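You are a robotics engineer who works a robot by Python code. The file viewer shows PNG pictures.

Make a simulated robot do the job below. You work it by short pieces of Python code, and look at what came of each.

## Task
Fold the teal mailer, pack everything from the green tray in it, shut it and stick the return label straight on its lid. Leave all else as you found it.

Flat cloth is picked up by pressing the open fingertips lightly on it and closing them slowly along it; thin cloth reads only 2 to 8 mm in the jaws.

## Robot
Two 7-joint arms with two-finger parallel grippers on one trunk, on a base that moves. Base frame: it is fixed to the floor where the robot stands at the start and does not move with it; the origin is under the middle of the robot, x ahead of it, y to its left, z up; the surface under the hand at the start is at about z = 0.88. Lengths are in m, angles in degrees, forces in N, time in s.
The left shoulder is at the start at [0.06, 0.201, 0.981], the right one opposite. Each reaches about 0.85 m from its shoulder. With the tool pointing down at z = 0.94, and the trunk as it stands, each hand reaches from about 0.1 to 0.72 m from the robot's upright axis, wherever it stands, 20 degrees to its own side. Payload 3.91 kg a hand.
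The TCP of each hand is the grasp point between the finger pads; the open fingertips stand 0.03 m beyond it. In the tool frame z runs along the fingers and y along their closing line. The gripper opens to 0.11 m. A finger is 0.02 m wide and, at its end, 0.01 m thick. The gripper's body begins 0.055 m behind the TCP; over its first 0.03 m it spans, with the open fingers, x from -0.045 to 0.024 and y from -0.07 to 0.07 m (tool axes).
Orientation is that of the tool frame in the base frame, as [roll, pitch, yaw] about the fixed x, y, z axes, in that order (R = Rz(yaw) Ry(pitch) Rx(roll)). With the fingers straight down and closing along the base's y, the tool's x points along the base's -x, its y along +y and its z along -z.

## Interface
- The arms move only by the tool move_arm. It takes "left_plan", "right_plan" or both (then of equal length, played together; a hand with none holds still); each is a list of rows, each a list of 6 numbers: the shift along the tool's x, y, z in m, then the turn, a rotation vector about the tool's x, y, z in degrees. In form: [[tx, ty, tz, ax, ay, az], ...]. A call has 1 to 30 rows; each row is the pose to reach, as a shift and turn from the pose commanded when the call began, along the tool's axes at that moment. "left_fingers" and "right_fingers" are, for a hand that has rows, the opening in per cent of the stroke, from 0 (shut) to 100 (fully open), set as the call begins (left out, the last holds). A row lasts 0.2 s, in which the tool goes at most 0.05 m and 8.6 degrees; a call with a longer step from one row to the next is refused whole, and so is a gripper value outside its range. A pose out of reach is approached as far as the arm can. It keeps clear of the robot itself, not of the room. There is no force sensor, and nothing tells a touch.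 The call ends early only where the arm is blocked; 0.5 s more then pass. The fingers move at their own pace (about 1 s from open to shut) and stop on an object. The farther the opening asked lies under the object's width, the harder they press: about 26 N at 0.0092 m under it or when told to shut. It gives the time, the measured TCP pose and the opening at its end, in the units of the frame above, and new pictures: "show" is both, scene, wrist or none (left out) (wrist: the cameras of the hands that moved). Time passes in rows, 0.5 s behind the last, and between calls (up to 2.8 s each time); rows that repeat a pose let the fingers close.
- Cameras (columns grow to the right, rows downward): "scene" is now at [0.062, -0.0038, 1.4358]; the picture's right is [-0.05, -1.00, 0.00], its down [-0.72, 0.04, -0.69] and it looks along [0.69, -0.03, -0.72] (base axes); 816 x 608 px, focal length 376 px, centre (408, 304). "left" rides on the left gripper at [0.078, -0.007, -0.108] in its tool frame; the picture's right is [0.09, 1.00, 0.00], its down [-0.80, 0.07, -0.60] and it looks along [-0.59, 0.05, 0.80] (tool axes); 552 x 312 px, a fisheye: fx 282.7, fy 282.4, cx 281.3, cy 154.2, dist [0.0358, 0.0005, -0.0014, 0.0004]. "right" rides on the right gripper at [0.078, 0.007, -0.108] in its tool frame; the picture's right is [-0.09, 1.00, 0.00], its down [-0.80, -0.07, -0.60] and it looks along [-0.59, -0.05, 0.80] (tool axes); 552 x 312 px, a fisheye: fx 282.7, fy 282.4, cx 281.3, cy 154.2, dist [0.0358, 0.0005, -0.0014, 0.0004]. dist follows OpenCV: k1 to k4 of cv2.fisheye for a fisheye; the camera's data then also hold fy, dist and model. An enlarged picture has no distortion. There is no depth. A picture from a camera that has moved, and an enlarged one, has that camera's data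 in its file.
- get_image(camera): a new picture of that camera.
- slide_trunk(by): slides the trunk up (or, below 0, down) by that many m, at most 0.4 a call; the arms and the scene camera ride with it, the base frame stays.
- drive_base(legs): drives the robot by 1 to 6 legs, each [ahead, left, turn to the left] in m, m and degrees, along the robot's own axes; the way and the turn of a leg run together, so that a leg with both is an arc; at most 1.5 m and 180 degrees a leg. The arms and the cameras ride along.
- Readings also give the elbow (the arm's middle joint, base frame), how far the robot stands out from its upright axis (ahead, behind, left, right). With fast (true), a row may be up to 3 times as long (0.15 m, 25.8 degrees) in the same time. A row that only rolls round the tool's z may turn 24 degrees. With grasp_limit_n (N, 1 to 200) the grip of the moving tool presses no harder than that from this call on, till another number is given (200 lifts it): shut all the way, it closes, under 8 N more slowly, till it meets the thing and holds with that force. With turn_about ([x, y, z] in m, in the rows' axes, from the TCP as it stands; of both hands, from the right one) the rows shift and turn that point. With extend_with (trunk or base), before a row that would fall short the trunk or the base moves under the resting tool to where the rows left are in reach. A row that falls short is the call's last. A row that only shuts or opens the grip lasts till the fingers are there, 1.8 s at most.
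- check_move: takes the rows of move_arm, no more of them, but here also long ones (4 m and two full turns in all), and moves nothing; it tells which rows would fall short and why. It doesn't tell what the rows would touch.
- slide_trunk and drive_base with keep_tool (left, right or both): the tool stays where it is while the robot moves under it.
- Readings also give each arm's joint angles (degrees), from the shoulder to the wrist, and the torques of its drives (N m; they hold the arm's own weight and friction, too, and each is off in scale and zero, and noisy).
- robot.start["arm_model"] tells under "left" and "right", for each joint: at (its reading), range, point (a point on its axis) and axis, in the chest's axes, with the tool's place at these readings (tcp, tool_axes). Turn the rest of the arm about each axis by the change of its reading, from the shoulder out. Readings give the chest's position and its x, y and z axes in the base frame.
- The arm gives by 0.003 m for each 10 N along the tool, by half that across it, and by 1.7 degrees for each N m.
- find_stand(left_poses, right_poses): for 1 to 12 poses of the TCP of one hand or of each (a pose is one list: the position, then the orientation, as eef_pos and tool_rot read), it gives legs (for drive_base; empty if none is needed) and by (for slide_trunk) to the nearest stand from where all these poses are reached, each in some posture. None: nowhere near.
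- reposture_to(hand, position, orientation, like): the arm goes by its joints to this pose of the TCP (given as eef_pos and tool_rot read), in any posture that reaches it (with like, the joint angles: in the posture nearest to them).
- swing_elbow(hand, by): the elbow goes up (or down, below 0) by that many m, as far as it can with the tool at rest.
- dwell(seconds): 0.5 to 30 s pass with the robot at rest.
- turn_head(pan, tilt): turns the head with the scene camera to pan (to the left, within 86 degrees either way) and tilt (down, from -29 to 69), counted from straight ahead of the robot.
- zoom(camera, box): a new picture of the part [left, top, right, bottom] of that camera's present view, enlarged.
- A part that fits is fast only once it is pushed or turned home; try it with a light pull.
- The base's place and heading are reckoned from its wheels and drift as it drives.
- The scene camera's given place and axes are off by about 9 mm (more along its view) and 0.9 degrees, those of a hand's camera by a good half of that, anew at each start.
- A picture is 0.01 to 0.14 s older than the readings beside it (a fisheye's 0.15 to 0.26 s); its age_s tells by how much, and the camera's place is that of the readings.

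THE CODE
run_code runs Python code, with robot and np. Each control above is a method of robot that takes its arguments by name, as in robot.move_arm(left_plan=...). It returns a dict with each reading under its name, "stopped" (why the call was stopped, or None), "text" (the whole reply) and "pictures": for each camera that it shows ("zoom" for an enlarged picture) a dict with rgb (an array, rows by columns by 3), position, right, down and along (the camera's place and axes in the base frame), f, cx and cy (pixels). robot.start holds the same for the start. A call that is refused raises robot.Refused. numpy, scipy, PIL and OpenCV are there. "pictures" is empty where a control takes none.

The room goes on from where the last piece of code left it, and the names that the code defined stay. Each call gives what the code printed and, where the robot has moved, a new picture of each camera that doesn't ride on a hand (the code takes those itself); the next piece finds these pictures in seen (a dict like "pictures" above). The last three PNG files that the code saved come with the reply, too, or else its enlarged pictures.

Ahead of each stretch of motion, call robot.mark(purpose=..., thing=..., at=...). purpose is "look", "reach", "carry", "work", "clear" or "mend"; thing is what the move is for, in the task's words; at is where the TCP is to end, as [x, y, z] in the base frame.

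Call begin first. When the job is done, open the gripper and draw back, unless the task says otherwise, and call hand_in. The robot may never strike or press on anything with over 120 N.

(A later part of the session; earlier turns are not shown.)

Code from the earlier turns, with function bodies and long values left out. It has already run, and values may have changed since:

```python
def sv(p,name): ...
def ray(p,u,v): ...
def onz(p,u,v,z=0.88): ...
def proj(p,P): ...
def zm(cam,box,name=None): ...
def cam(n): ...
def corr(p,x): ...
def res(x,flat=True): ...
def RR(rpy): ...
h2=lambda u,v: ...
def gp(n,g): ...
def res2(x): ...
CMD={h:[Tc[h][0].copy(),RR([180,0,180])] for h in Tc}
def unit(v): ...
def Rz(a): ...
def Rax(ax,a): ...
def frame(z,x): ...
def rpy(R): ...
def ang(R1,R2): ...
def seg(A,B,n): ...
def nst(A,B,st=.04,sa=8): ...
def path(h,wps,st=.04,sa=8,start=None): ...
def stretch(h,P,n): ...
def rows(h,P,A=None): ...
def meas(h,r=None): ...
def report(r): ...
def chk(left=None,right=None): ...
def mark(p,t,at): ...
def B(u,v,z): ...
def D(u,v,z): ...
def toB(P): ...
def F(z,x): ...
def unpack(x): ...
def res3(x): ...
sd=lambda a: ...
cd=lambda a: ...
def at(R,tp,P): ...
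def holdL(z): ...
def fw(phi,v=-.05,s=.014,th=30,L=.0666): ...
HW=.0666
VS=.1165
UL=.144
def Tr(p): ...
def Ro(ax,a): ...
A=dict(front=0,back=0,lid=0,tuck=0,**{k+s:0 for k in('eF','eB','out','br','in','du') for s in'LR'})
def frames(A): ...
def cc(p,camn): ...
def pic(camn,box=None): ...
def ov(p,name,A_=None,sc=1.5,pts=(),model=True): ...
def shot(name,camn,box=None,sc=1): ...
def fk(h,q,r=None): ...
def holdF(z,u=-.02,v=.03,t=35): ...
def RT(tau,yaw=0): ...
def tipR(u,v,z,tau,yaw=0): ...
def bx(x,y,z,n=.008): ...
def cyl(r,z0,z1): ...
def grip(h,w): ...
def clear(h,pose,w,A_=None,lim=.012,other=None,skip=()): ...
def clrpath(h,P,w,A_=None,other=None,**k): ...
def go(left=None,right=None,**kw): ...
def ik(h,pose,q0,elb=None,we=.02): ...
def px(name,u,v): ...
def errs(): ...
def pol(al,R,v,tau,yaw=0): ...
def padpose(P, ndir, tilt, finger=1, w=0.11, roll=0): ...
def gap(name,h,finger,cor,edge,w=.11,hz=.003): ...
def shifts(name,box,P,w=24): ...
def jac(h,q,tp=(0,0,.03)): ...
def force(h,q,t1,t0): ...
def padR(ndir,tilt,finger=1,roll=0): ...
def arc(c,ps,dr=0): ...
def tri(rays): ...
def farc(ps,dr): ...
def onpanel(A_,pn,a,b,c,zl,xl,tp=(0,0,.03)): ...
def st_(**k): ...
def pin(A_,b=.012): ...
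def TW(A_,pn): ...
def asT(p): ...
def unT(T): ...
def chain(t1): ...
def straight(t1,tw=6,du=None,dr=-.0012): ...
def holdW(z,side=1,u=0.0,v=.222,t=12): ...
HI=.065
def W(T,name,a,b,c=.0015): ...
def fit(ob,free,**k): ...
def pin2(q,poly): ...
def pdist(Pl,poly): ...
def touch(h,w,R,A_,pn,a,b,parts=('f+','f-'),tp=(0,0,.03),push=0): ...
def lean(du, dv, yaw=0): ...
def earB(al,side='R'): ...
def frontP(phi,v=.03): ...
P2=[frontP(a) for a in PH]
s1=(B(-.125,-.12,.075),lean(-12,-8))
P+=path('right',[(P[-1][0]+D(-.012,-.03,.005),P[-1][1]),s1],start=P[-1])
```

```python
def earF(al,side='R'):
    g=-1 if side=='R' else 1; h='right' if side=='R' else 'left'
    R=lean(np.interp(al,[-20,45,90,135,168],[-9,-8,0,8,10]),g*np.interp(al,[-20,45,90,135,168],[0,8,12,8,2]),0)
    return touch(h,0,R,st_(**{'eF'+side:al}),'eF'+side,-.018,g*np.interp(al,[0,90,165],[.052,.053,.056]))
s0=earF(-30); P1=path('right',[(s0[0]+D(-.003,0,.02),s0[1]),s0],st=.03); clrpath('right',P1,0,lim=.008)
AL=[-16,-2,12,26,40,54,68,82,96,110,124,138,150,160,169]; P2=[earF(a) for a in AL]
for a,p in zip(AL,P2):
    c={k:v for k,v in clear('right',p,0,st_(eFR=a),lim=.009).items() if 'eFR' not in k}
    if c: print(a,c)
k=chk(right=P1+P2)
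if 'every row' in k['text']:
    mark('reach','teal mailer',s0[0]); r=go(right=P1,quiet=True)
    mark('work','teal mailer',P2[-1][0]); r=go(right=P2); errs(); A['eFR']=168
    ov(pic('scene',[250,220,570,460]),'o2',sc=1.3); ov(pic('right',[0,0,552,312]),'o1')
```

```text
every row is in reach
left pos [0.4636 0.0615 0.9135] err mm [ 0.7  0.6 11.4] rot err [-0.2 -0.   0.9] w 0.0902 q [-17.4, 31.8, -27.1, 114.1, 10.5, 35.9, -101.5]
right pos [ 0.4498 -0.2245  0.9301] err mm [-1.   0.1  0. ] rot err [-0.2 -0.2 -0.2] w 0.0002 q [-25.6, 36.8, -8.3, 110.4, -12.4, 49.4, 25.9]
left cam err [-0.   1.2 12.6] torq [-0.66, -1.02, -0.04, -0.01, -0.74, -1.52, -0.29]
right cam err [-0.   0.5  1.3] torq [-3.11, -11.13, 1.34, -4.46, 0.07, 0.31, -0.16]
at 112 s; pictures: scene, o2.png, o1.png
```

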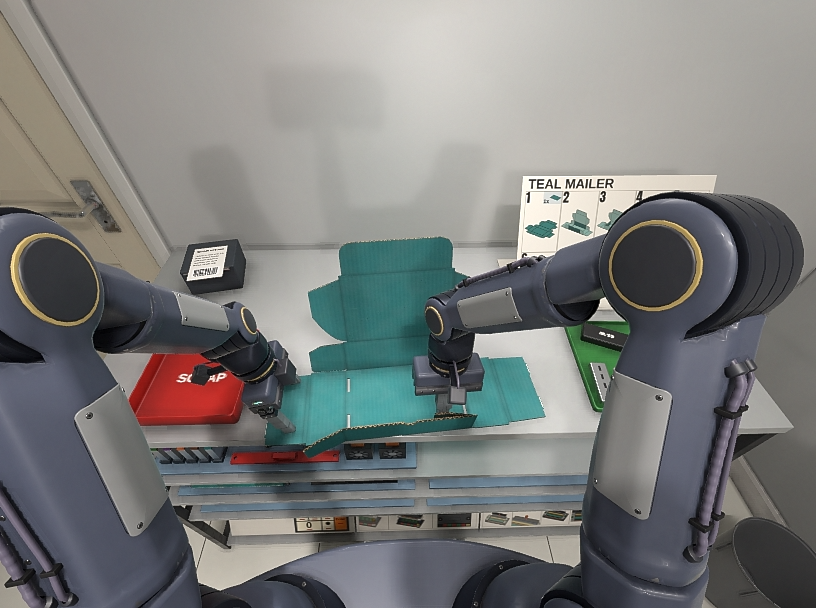

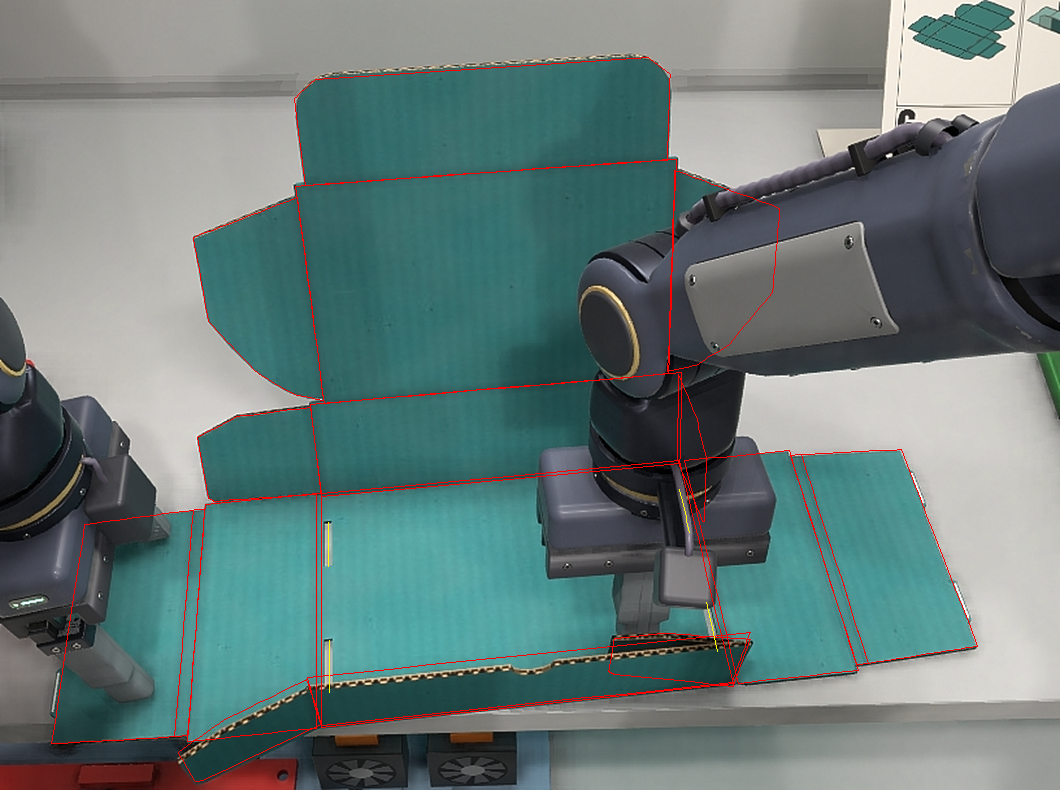

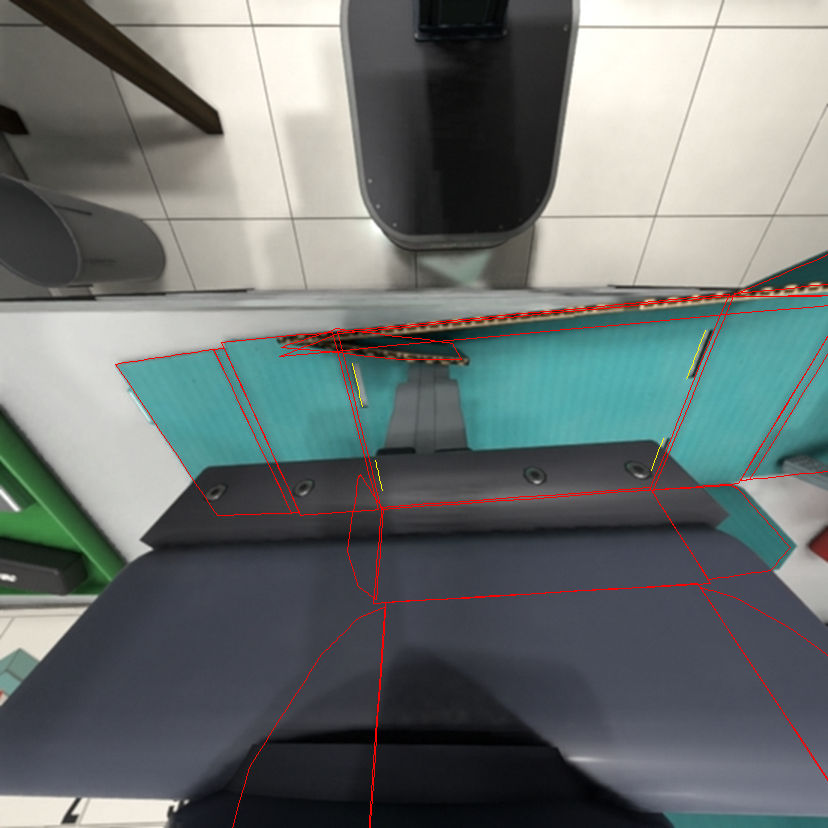

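```python
A.update(eFR=82,front=84)
def holdB(z,side=1,u=0.0,v=.03,t=24): return holdW(z,side,u,v,t)
pr,Rr=CMD['right']; pl,Rl=CMD['left']
st=padpose(B(0,-.264,-.0002),90,3.5,finger=-1,w=.09); pre=(st[0]+[0,0,.014],st[1])
PR=path('right',[(pr+D(.025,.004,.004),Rr,.013),(pr+D(.04,.02,.035),Rr),(B(-.005,-.07,.125),lean(0,0)),(B(-.005,-.195,.122),st[1]),pre])+path('right',[st],st=.007,start=pre)
PL=path('left',[(pl+[0,0,.04],Rl),(holdB(.03,v=.12)[0],seg((pl,Rl),holdB(0),2)[0][1]),holdB(.03,v=.08)],st=.03); 
PL+=[PL[-1]]*0
n=len(PR); PL=[(pl,Rl)]*2+stretch('left',PL+[holdB(.022)],n-5)+[holdB(.012),holdB(.002),holdB(-.008)]
clrpath('right',PR[3:],.09,lim=.008); clrpath('left',PL,.09,lim=.008,other=('right',PR,.09)); chk(PL,PR)
```

```text
right 8 {'f-:inR': 8, 'f-:table': 6}
right 9 {'f+:outR': 2, 'f+:table': 5, 'f-:inR': 7, 'f-:table': -1}
left 0 {'f+:inL': 0, 'f+:table': -9, 'f-:inL': 0, 'f-:table': -9}
left 1 {'f+:inL': 0, 'f+:table': -9, 'f-:inL': 0, 'f-:table': -9}
left 11 {'f+:base': 0, 'f+:table': 2, 'f-:base': 0, 'f-:table': 2}
left 12 {'f+:base': 0, 'f+:table': -8, 'f-:base': 0, 'f-:table': -8}
every row is in reach
at 112 s; pictures: scene
```

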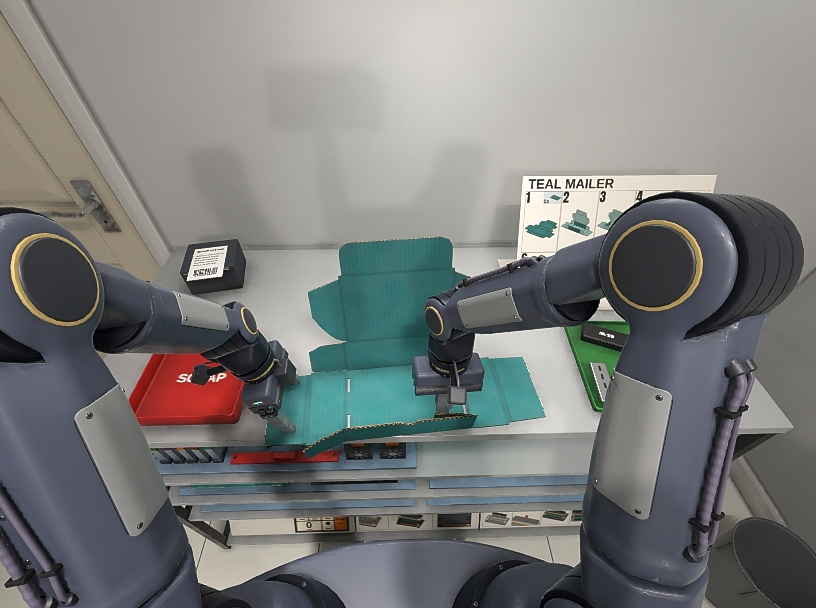

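```python
k=6; print([np.round(toB(p[0]),3) for p in PR[4:7]])
mark('clear','teal mailer',PR[k-1][0]); r=go(PL[:k],PR[:k],quiet=True)
mark('reach','teal mailer',PR[-1][0]); r=go(PL[k:],PR[k:],rf=82); errs()
shot('g1','scene',[250,220,570,460],1.3); shot('g3','right',[130,60,250,170],1.5); shot('g2','left',[0,0,552,312],1.5)
```

```text
[array([-0.005, -0.07 ,  0.125]), array([-0.005, -0.101,  0.124]), array([-0.005, -0.133,  0.124])]
left pos [ 0.4846 -0.1252  0.9138] err mm [ 0.9 -1.6 10.6] rot err [-0.5 -0.3  0.5] w 0.09 q [-25.9, 41.2, -11.6, 111.1, 25.0, 27.5, -91.3]
right pos [ 0.5195 -0.3754  0.9137] err mm [-2.  -0.7  1.5] rot err [-0.2 -0.  -0.1] w 0.0906 q [-5.5, 31.5, -14.2, 109.0, -14.8, 39.4, 1.3]
left cam err [ 2.  -0.1 12.4] torq [-0.35, -1.53, -1.3, 0.87, -1.05, -0.5, -0.05]
right cam err [-1.6 -0.1  2.1] torq [-2.32, -9.13, 0.72, -4.26, 0.02, -0.17, -0.16]
at 115 s; pictures: scene, g1.png, g3.png, g2.png
```

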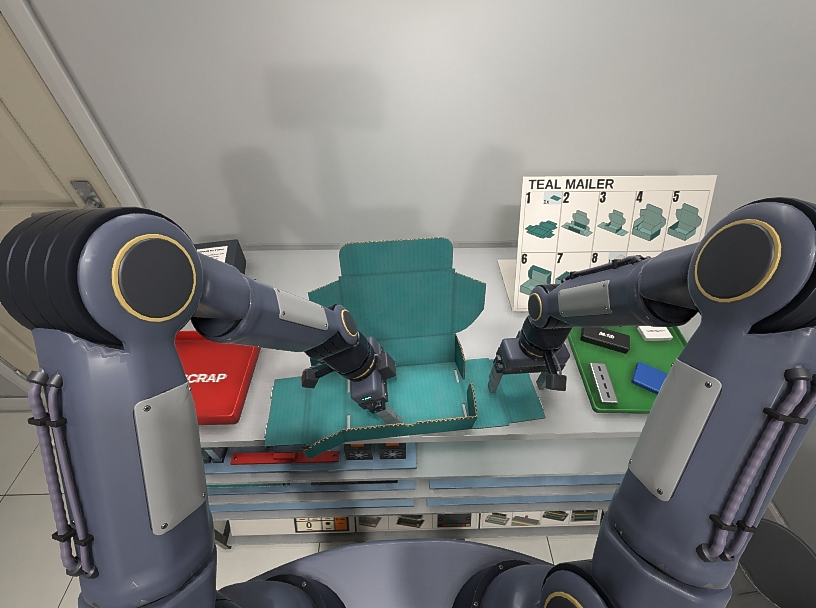

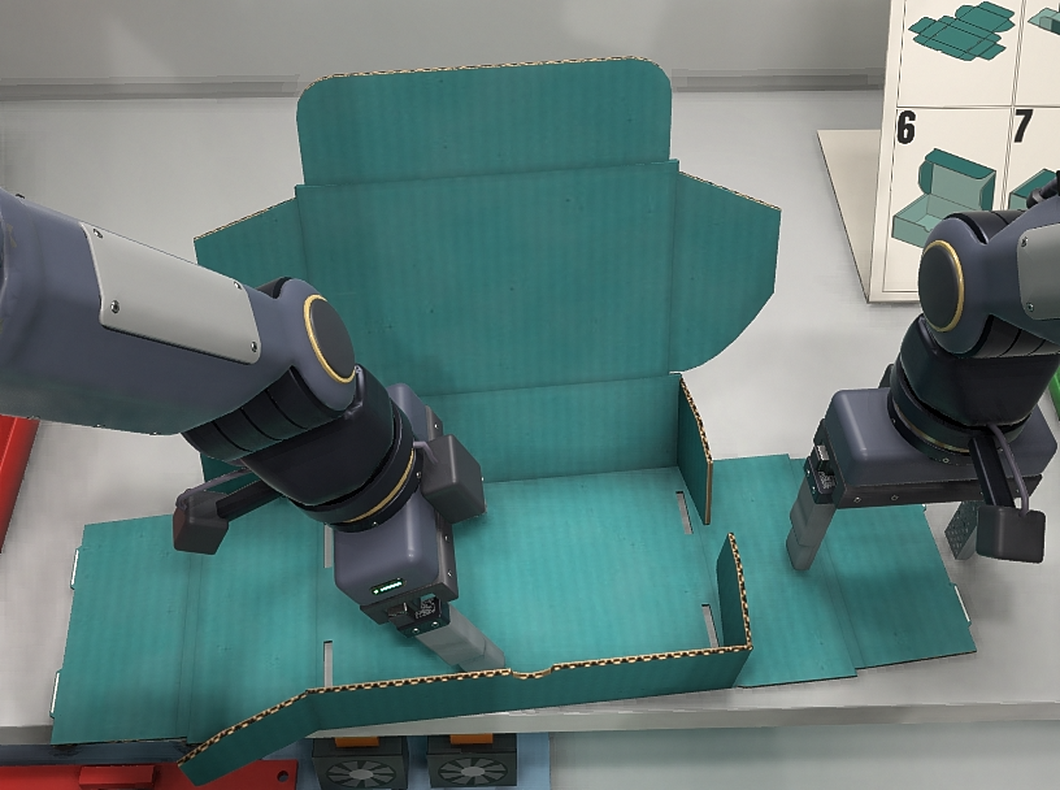

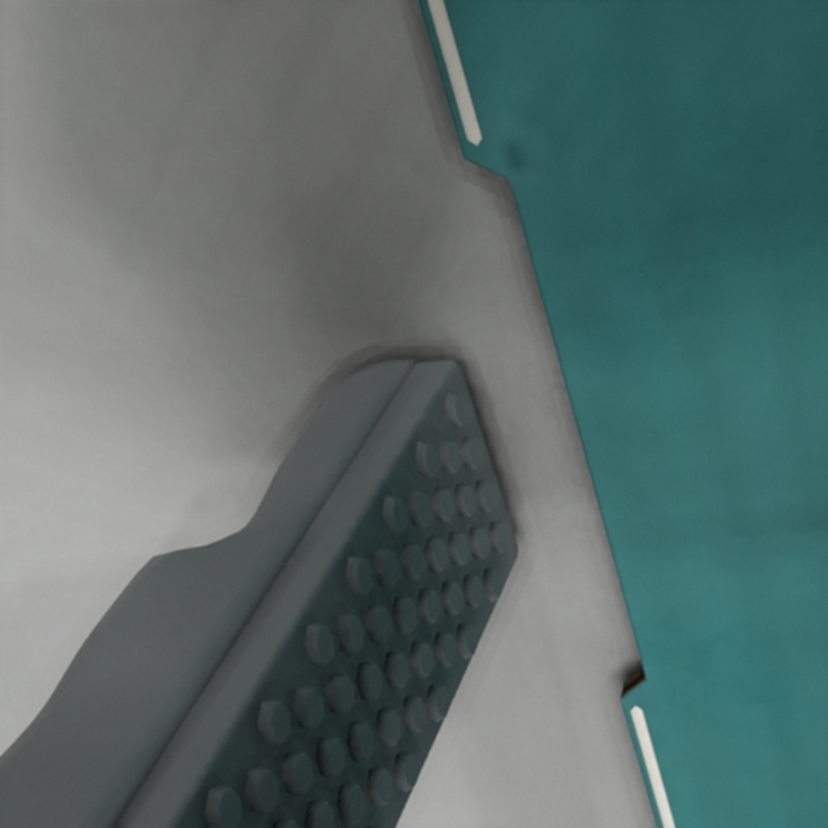

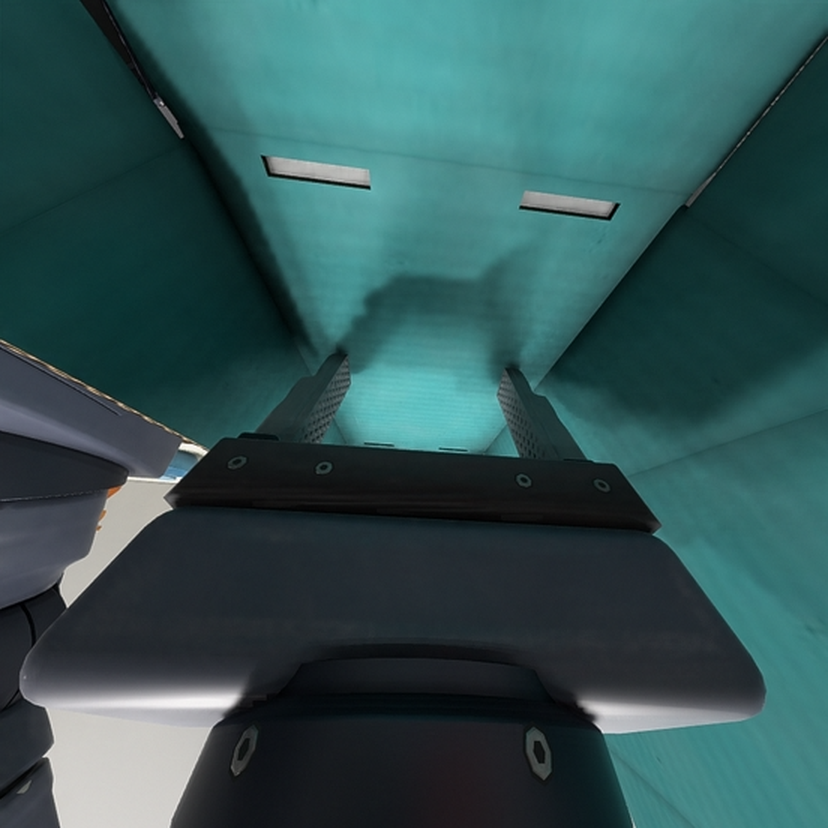

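```python
fit([('g1','back',HW,-.1134,680,374),('g1','lid',UL,.105,296,186),('g1','lid',UL,-.105,678,160),('g1','duL',.1175,.059,194,241),('g1','duR',.1175,-.059,781,210),('g1','eBR',.049,-.0693,708,462),('g1','eBR',.005,-.0693,705,523),('g1','inR',-.0682,-HI,976,651),('g1','inL',-.0682,HI,51,743),('g1','inL',.0682,HI,85,524),('g1','base',.0392,-.1095,685,513),('g1','base',-.0392,-.1095,710,626),('g1','base',-.0392,.1095,328,663),('g1','eFL',-.049,.0693,178,764),('g1','front',-HW,.1134,305,691),('g1','front',-HW,None,650,655),('g1','eFR',-.049,-.0693,729,535),('g2','base',-.0392,.1095,317,172),('g2','base',.0392,.1095,569,206)],['back','lid','eBR','front','duR','eFL','eFR'])
gap('g3','right',-1,[(460,362),(518,542)],[(510,180),(577,425),(645,678)],w=.0906,hz=.0024)
pr,Rr=CMD['right']; 
mark('work','teal mailer',pr)
r=go(right=[(pr+D(0,.003,0),Rr),(pr+D(0,.005,0),Rr),(pr+D(0,.005,0),Rr)],rf=52,grasp_limit_n=4); errs()
print(force('right',r['right_joint angles'],r['right_joint torques'],[-2.32,-9.13,0.72,-4.26,0.02,-0.17,-0.16]))
shot('g3','right',[170,80,250,160],1.5)
```

```text
shift mm,deg [ 0.5  0.6 -0.3] {'back': 69.2, 'lid': 3.7, 'eBR': 88.7, 'front': 80.8, 'duR': 15.9, 'eFL': -20.8, 'eFR': 85.1} res mm [ 1.6  0.4  0.6  0.8 -0.2  0.9  0.3 -1.6  0.1  0.  -0.2 -0.5  0.1  0.3  0.6 -1.6  0.4 -0.8  0.5 -0.6 -0.1 -1.6  0.9  0.4  0.3  0.6  0.1 -0.   0.8 -0.4 -0.6
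 -0.  -0.3 -0.9 -1.9 -0.8 -1.9]
{'c': array([ 0.4891, -0.1558,  0.8797]), 'yaw': 8.30062412436244}
corners in tool [array([  8.9, -45.8,  30. ]), array([ -9.1, -45.8,  30. ])]
along x 24.7 gap 9.0 [-0.0255 -0.2563  0.0044]
along x 3.2 gap 8.9 [-0.004  -0.2564  0.0044]
along x -23.9 gap 8.7 [ 0.0231 -0.2565  0.0044]
pad [-0.0008 -0.2653  0.002 ]
left pos [ 0.4846 -0.1253  0.9138] err mm [ 0.9 -1.7 10.6] rot err [-0.5 -0.3  0.5] w 0.09 q [-26.0, 41.1, -11.7, 111.1, 24.9, 27.7, -91.2]
right pos [ 0.5197 -0.3725  0.9136] err mm [-1.1 -2.7  1.4] rot err [-0.9 -0.2 -0.4] w 0.0816 q [-6.8, 31.8, -14.9, 109.2, -15.4, 39.2, 3.0]
left cam err [ 2.2 -0.2 12.5] torq [-0.93, -2.19, -1.14, 0.84, -0.96, -0.8, -0.02]
right cam err [-0.8 -4.9  1.5] torq [-4.57, -9.56, 2.97, -4.5, 0.67, -0.45, -0.24]
(array([0.2, 4.9, 2.4]), array([-0.18,  0.02,  0.05,  0.08, -0.07, -0.01, -0.08]))
at 118 s; pictures: scene, g3.png
```

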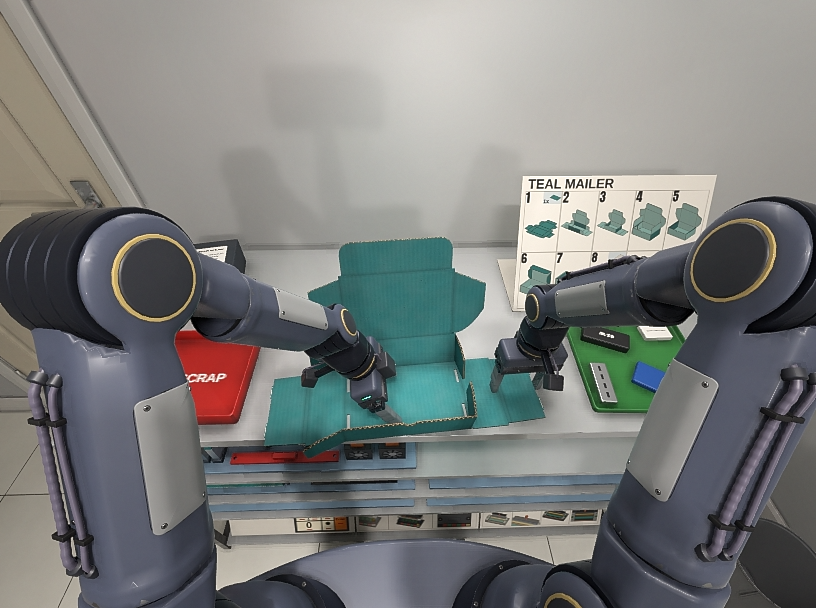

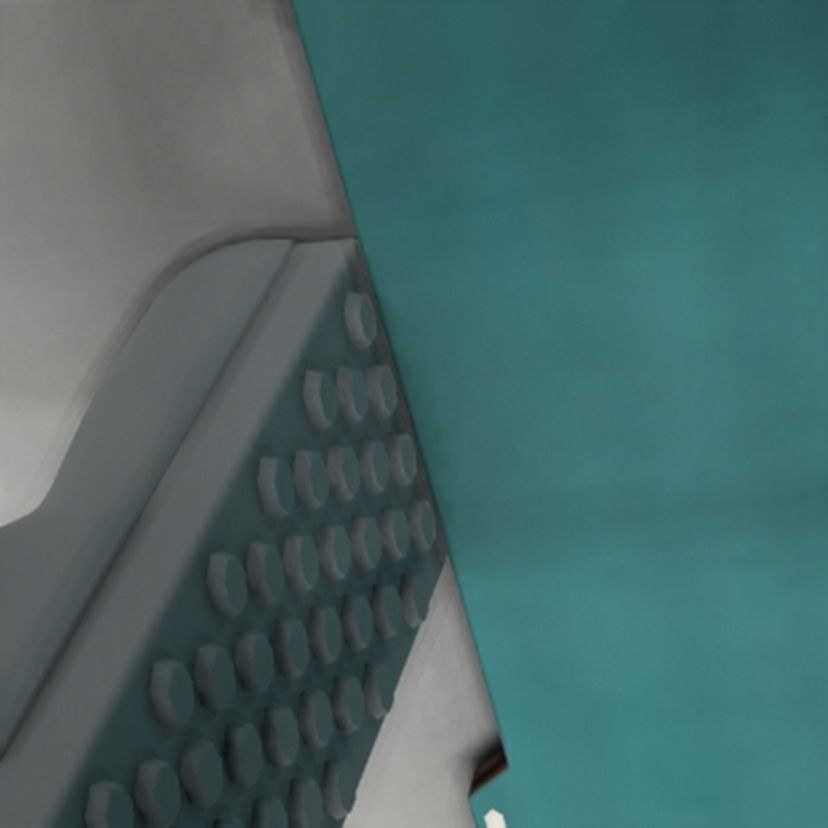

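```python
def flip(h,side,finger,w,Lr,seq):
    # side +1: edge on the left, pad faces -v
    pr,Rr=CMD[h]; tp=(0,finger*w/2,.03); c0=toB(pr+Rr@np.array(tp)); d0=np.array([0,side*Lr,-.0015]); hv=c0-d0
    return [at(padR(-90*side,t,finger),tp,B(*(hv+Rax((side,0,0),ps)@(d0*(1+dr/Lr))))) for ps,t,dr in seq]
SEQ=[(3,3.5,0),(7,3.5,0),(12,6,0),(18,9,0),(25,13,0),(32,19,-.0005),(39,25,-.002),(45,31,-.006),(49,37,-.013)]
P=flip('right',-1,-1,.0816,.0685,SEQ)
mark('work','teal mailer',P[-1][0])
r=go(right=P); errs()
shot('g3','right',[100,0,420,240],1.5); shot('g1','scene',[400,290,580,450])
```

```text
left pos [ 0.4847 -0.1252  0.9138] err mm [ 1.  -1.6 10.6] rot err [-0.4 -0.2  0.5] w 0.09 q [-26.0, 41.1, -11.7, 111.2, 24.9, 27.7, -91.1]
right pos [ 0.5194 -0.3641  0.9705] err mm [-0.6 -1.1 -0.4] rot err [ 0.1 -0.3  0.1] w 0.06 q [19.5, 27.6, 1.6, 101.5, 17.3, 59.2, -31.1]
left cam err [ 2.2 -0.1 12.3] torq [-0.82, -2.07, -1.03, 0.4, -0.91, -0.8, -0.03]
right cam err [ 1.2 -1.   0.9] torq [-3.44, -12.98, 2.69, -4.84, 0.51, 0.32, -0.13]
at 122 s; pictures: scene, g3.png, g1.png
```

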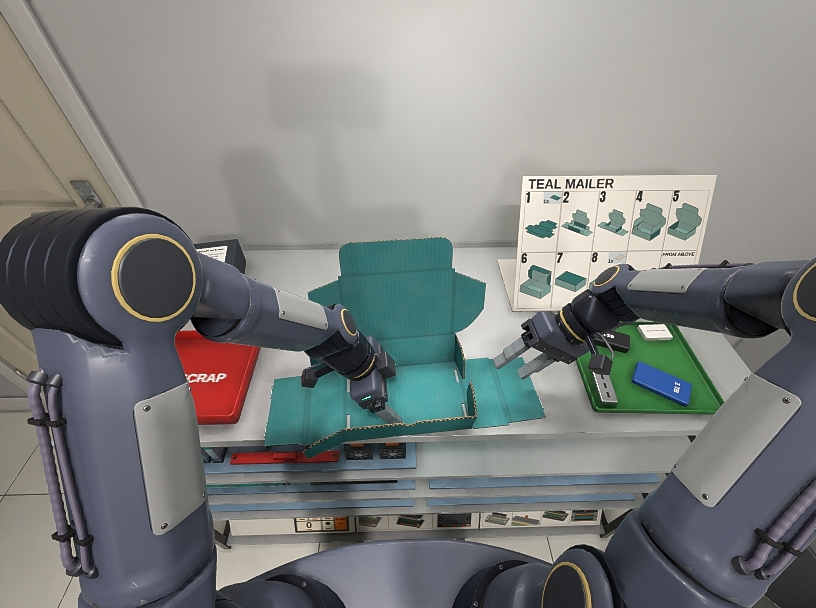

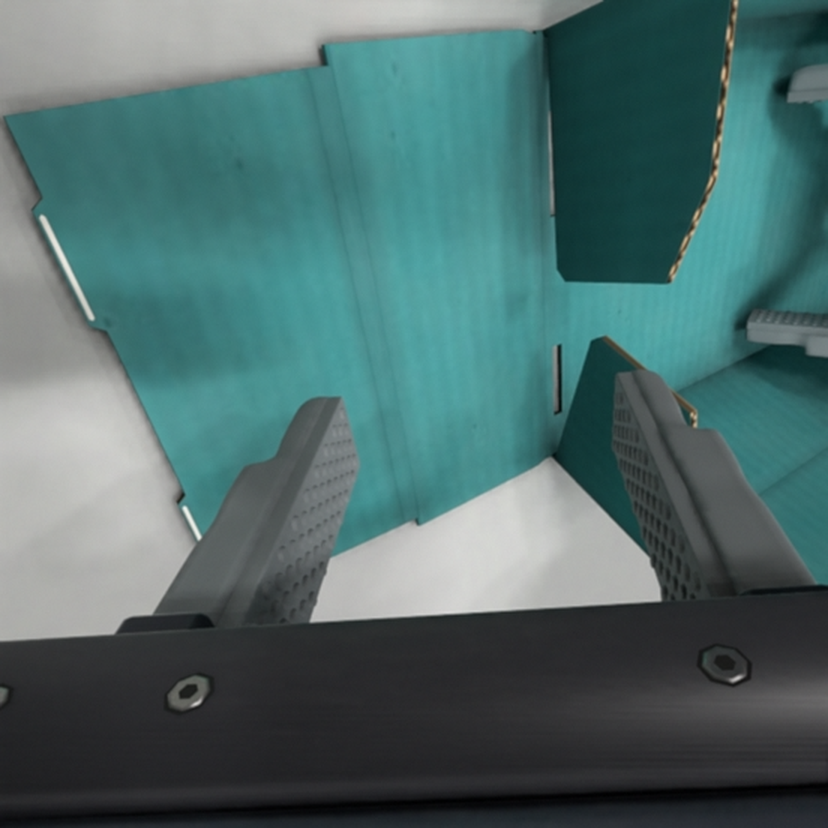

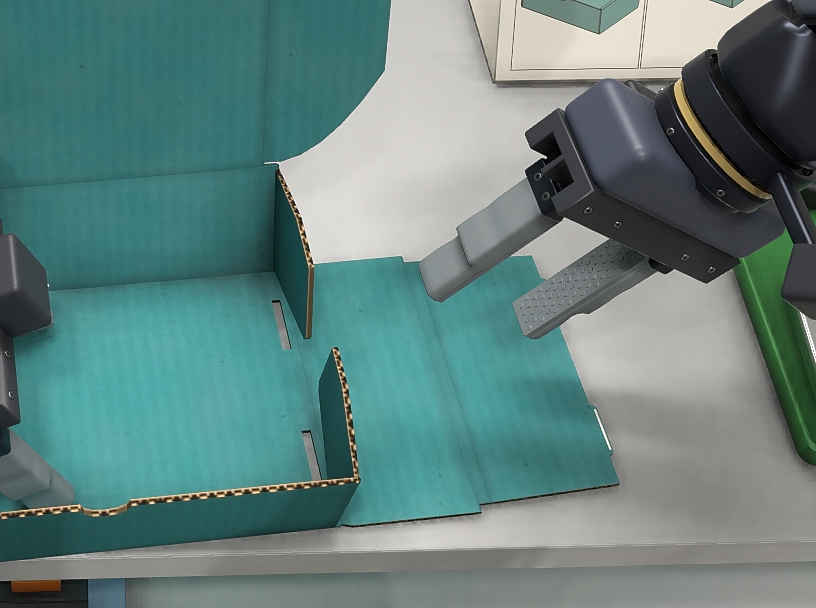

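```python
for nm,a,b in[('in front',('g1',619,484),('g3',5,116)),('out front',('g1',481,512),('g3',324,44)),('out back',('g1',402,257),('g3',419,524)),('tab',('g1',610,447),('g3',43,216)),('slot',('g1',281,325),('g3',557,379))]:
    X,e=tri([ray(*px(*a)),ray(*px(*b))]); print(nm,toB(X),e)
shot('g4','scene',[480,390,560,430]); shot('g2','right',[100,40,220,160],1.5)
```

```text
in front [-0.0676 -0.2569  0.0007] [1.0, 1.0]
out front [-0.0752 -0.1845  0.0023] [1.0, 1.0]
out back [ 0.0743 -0.1844  0.0045] [1.2, 1.2]
tab [-0.0495 -0.2585  0.0035] [0.7, 0.7]
slot [ 0.0387 -0.1091  0.003 ] [1.1, 1.1]
at 122 s; pictures: g4.png, g2.png
```

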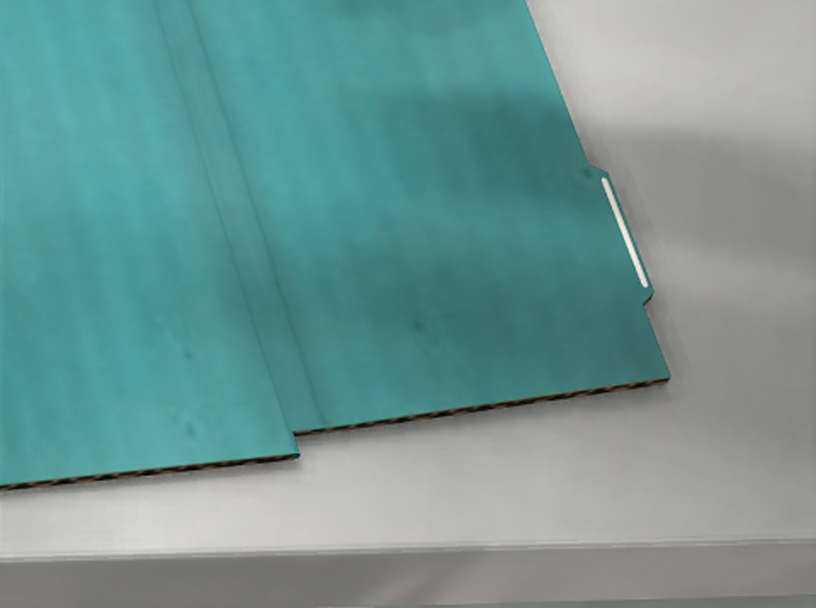

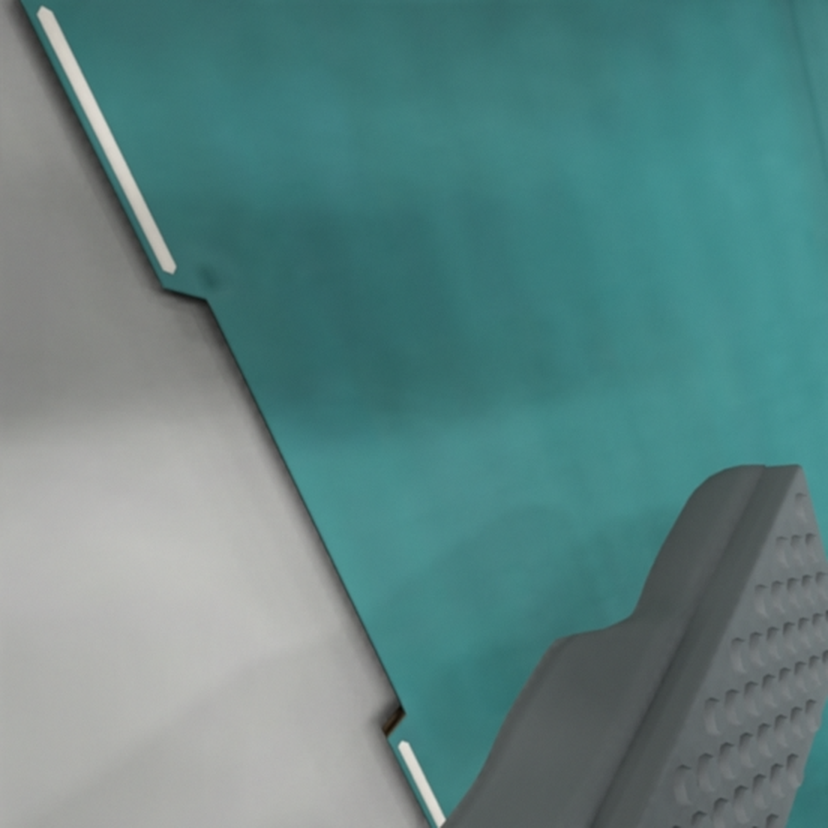

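```python
st=padpose(B(0,-.2605,-.0002),90,4,finger=-1,w=.09); pre=(st[0]+[0,0,.012],st[1])
P=path('right',[pre],st=.03)+path('right',[st],st=.006,start=pre)
mark('mend','teal mailer',st[0])
r=go(right=P,rf=82,grasp_limit_n=7); t0=r['right_joint torques']; errs()
mark('work','teal mailer',st[0])
r=go(right=[(st[0]+[0,0,-.0005],st[1])]*2,rf=52); errs()
print(force('right',r['right_joint angles'],r['right_joint torques'],t0))
shot('g3','right',[170,80,250,160],1.5)
```

```text
left pos [ 0.4847 -0.1252  0.9138] err mm [ 1.  -1.6 10.6] rot err [-0.5 -0.3  0.5] w 0.09 q [-26.0, 41.1, -11.7, 111.2, 24.9, 27.6, -91.2]
right pos [ 0.5214 -0.3712  0.9138] err mm [ 0.9 -0.   1.2] rot err [-0.   0.2 -0.1] w 0.09 q [-5.8, 31.6, -14.2, 108.7, -13.7, 40.0, 1.1]
left cam err [ 2.2 -0.1 12.4] torq [-0.27, -1.73, -0.88, 0.42, -0.92, -0.72, -0.11]
right cam err [1.1 0.1 3.2] torq [-3.09, -10.27, 1.11, -4.13, -0.01, -0.11, -0.2]
left pos [ 0.4847 -0.1252  0.9138] err mm [ 1.  -1.6 10.6] rot err [-0.2 -0.1  0.4] w 0.09 q [-26.1, 41.1, -11.8, 111.2, 24.8, 27.7, -91.1]
right pos [ 0.5218 -0.3755  0.9122] err mm [ 1.3 -4.3  0.1] rot err [-0.7 -0.2 -0.2] w 0.0716 q [-6.0, 31.5, -14.8, 109.0, -14.4, 39.3, 1.5]
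left cam err [ 2.1  0.4 11.7] torq [-1.16, -2.06, -0.78, 0.28, -0.82, -0.81, -0.03]
right cam err [ 0.7 -4.5  2.2] torq [-6.11, -10.33, 4.82, -3.52, 1.38, -0.05, -0.15]
(array([-1.7,  8.5,  3.2]), array([ 0.3 , -0.05,  0.05, -0.07,  0.07,  0.  ,  0.05]))
at 131 s; pictures: scene, g3.png
```

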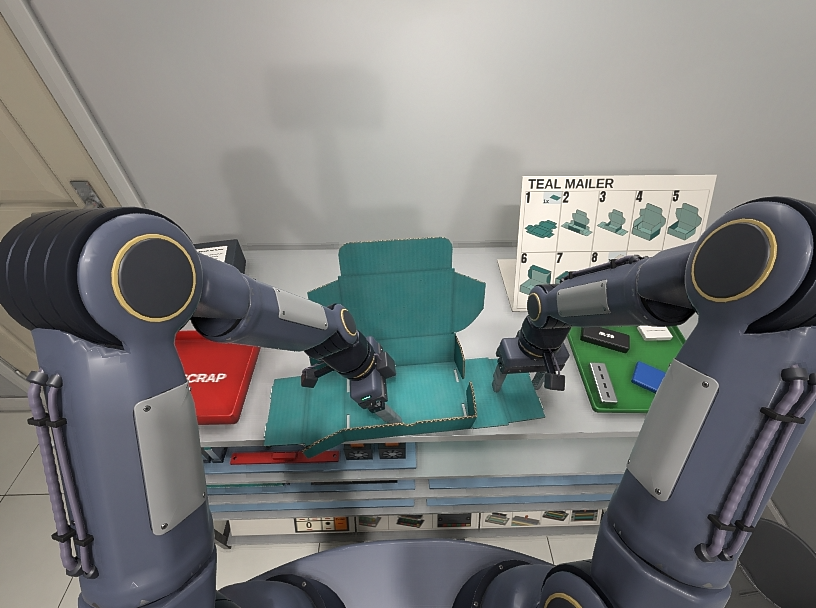

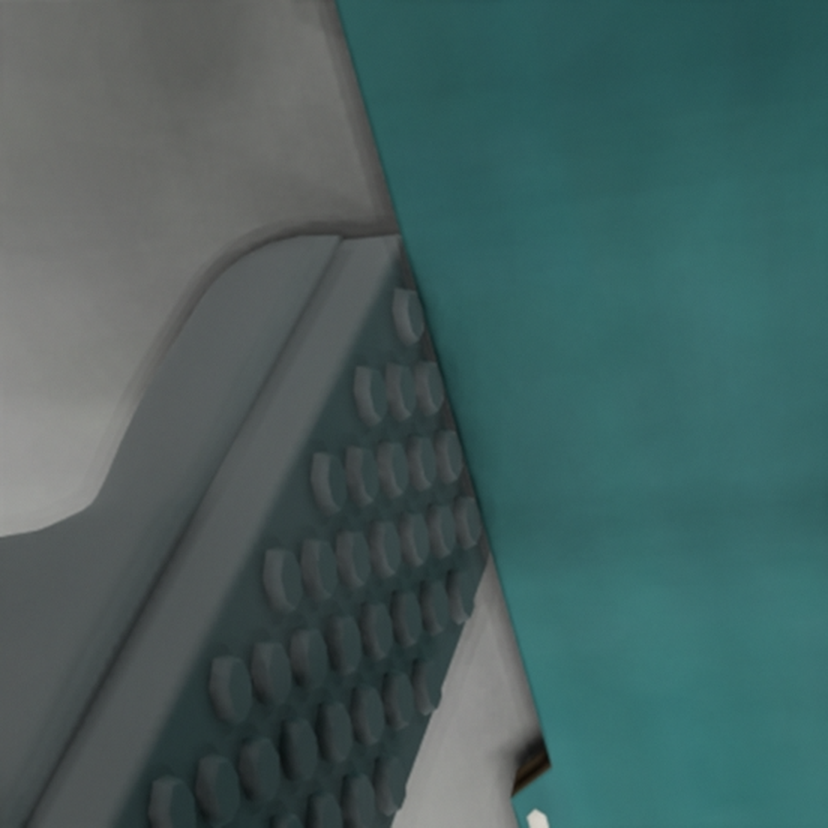

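```python
pr,Rr=CMD['right']
P=flip('right',-1,-1,.0716,.0685,[(2,4,0),(5,3,0),(9,1,0),(15,-3,0)])
P=[(pr+[0,0,-.004],Rr),(pr+[0,0,-.001],Rr)]+P
c0=toB(pr+Rr@np.array([0,-.0358,.03]))
mark('work','teal mailer',P[-1][0])
r=go(right=P); errs()
print(force('right',r['right_joint angles'],r['right_joint torques'],t0))
shot('g3','right',[150,40,300,170],1.5)
```

```text
left pos [ 0.4847 -0.1251  0.9138] err mm [ 1.  -1.5 10.6] rot err [-0.2 -0.1  0.4] w 0.09 q [-26.1, 41.1, -11.9, 111.2, 24.8, 27.7, -91.1]
right pos [ 0.5216 -0.3715  0.9256] err mm [ 1.9 -5.9  0.1] rot err [-0.9 -0.1 -0. ] w 0.0709 q [-15.0, 31.6, -19.8, 109.6, -21.2, 41.3, 11.0]
left cam err [ 2.1  0.5 11.8] torq [-1.38, -2.4, -0.65, 0.41, -0.81, -0.78, 0.0]
right cam err [ 0.8 -4.2  0.3] torq [-6.8, -9.7, 4.78, -4.45, 1.38, -0.5, -0.18]
(array([-1. ,  9.2,  1.7]), array([-0.28,  0.41, -0.17, -0.53,  0.01,  0.1 ,  0.02]))
at 135 s; pictures: scene, g3.png
```

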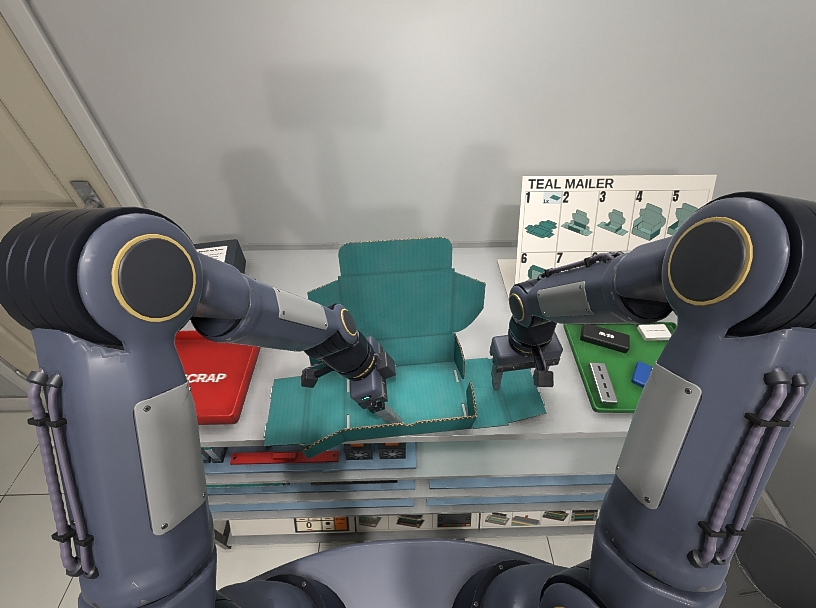

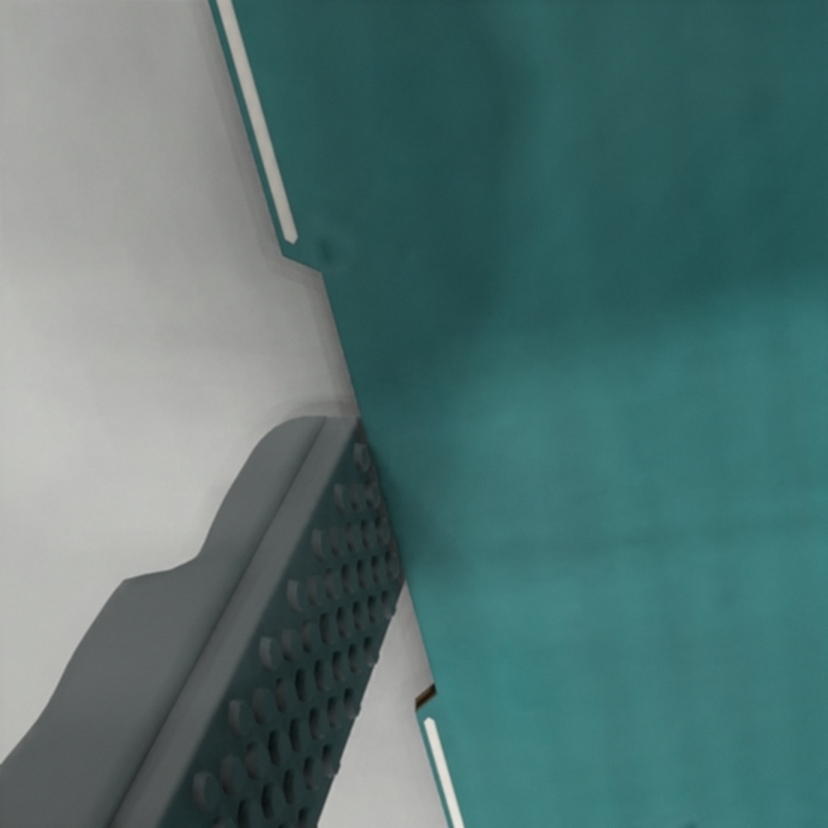

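```python
hv=c0-np.array([0,-.0685,-.0015]); tp=(0,-.0358,.03)
P=[at(padR(90,t,-1),tp,B(*(hv+Rax((-1,0,0),ps)@np.array([0,-.0685,-.0015])))) for ps,t in[(22,-7),(30,-12),(38,-16),(46,-20)]]
mark('work','teal mailer',P[-1][0])
r=go(right=P); errs()
shot('g3','right',[100,0,420,240],1.5); shot('g1','scene',[400,290,580,450])
```

```text
left pos [ 0.4847 -0.125   0.9138] err mm [ 1.  -1.4 10.6] rot err [-0.3 -0.1  0.4] w 0.09 q [-26.0, 41.1, -11.8, 111.1, 24.8, 27.7, -91.1]
right pos [ 0.5168 -0.3449  0.9462] err mm [ 0.7 -3.5  0.9] rot err [-1.  -0.  -0.2] w 0.071 q [-33.9, 36.9, -28.1, 109.2, -32.9, 48.9, 31.1]
left cam err [ 2.1  0.6 11.8] torq [-1.0, -2.38, -0.95, 0.71, -0.89, -0.82, -0.02]
right cam err [ 0.1 -2.3  1.5] torq [-5.01, -8.32, 3.89, -3.65, 1.58, -0.84, -0.12]
at 140 s; pictures: scene, g3.png, g1.png
```

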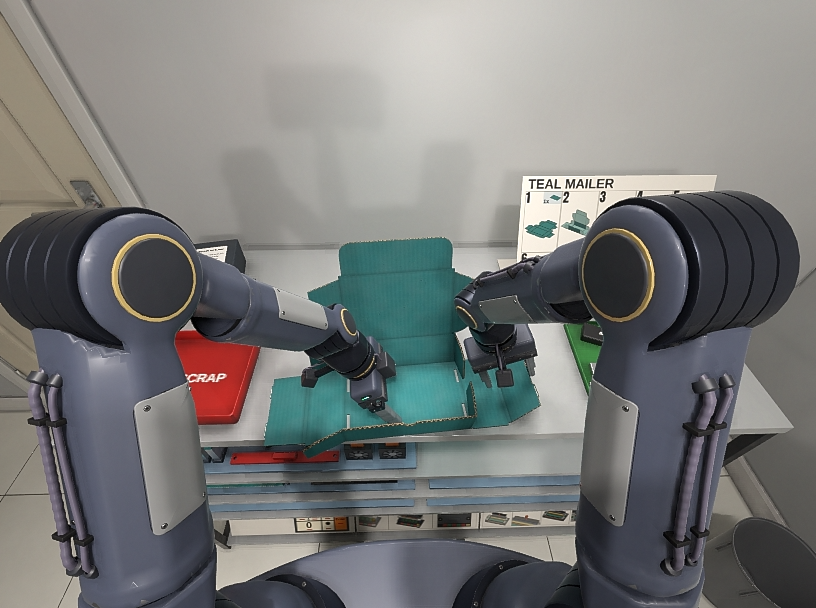

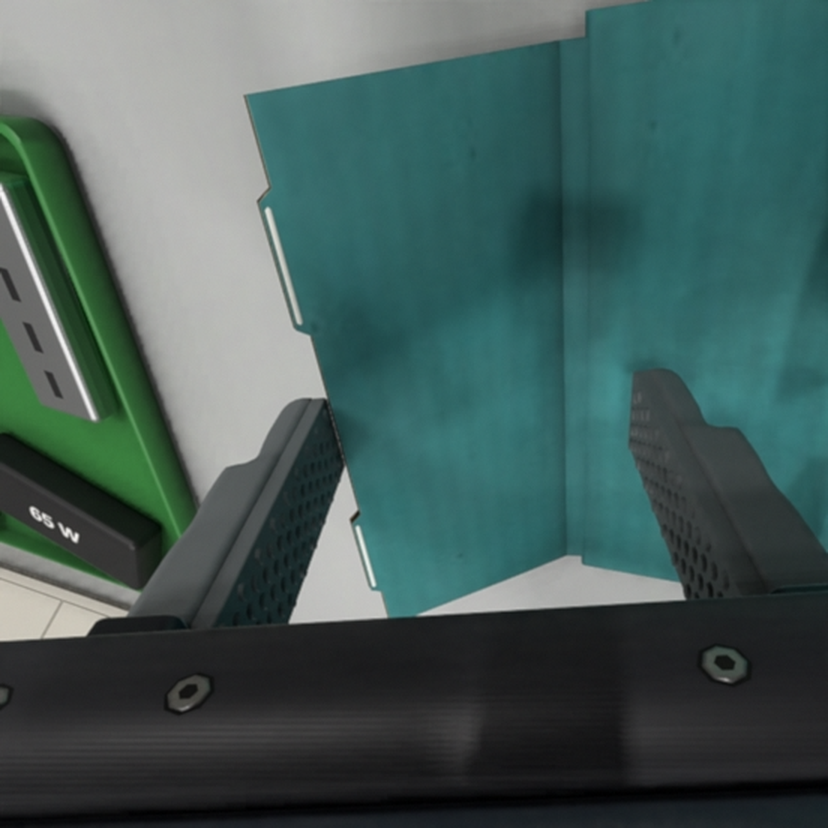

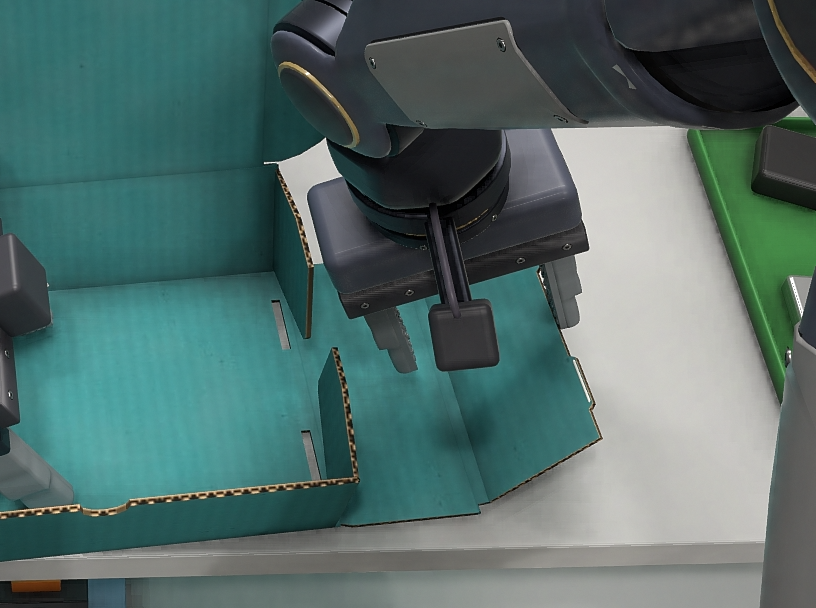

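```python
def sz(side,s,z,u=0): return B(u,side*(VS-s),z)
def Rth(side,th): return padR(-90*side,th,side)      # default yaw, top leaning outward by th
def Kp(side,s,z,th,w=0,u=0): return at(Rth(side,th),(0,-side*(w/2+.01),.03),sz(side,s,z,u))   # upper finger's outer tip corner
def Lp_(side,s,z,th,w,u=0): return at(Rth(side,th),(0,side*w/2,.03),sz(side,s,z,u))   # lower finger's pad tip
pr,Rr=CMD['right']; A.update(brR=12,inR=12)
P=[(pr+D(0,-.018,.022),Rr)]; P+=path('right',[Kp(-1,-.125,.062,5),Kp(-1,-.148,.04,24),Kp(-1,-.146,.0155,35)],start=P[-1])
clrpath('right',P[1:],0,lim=.006)
mark('reach','teal mailer',P[-1][0])
r=go(right=P,rf=0); errs()
shot('g3','right',[130,0,450,240],1.5); shot('g1','scene',[400,290,580,450])
```

```text
right 8 {'f-:table': 4}
left pos [ 0.4848 -0.125   0.9138] err mm [ 1.1 -1.4 10.6] rot err [-0.3 -0.1  0.4] w 0.09 q [-26.0, 41.1, -11.8, 111.1, 24.8, 27.8, -91.1]
right pos [ 0.5317 -0.447   0.9204] err mm [ 1.1 -6.4  6.4] rot err [-0.7 -0.3 -0. ] w 0.0331 q [24.0, 34.8, -6.7, 93.4, 17.3, 61.8, -42.4]
left cam err [ 2.2  0.4 12. ] torq [-1.92, -2.15, -0.7, 0.88, -0.85, -0.6, 0.07]
right cam err [ 1.4 -3.1  2.4] torq [-4.11, -6.87, 3.51, 0.3, 0.71, 0.65, -0.15]
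at 144 s; pictures: scene, g3.png, g1.png
```

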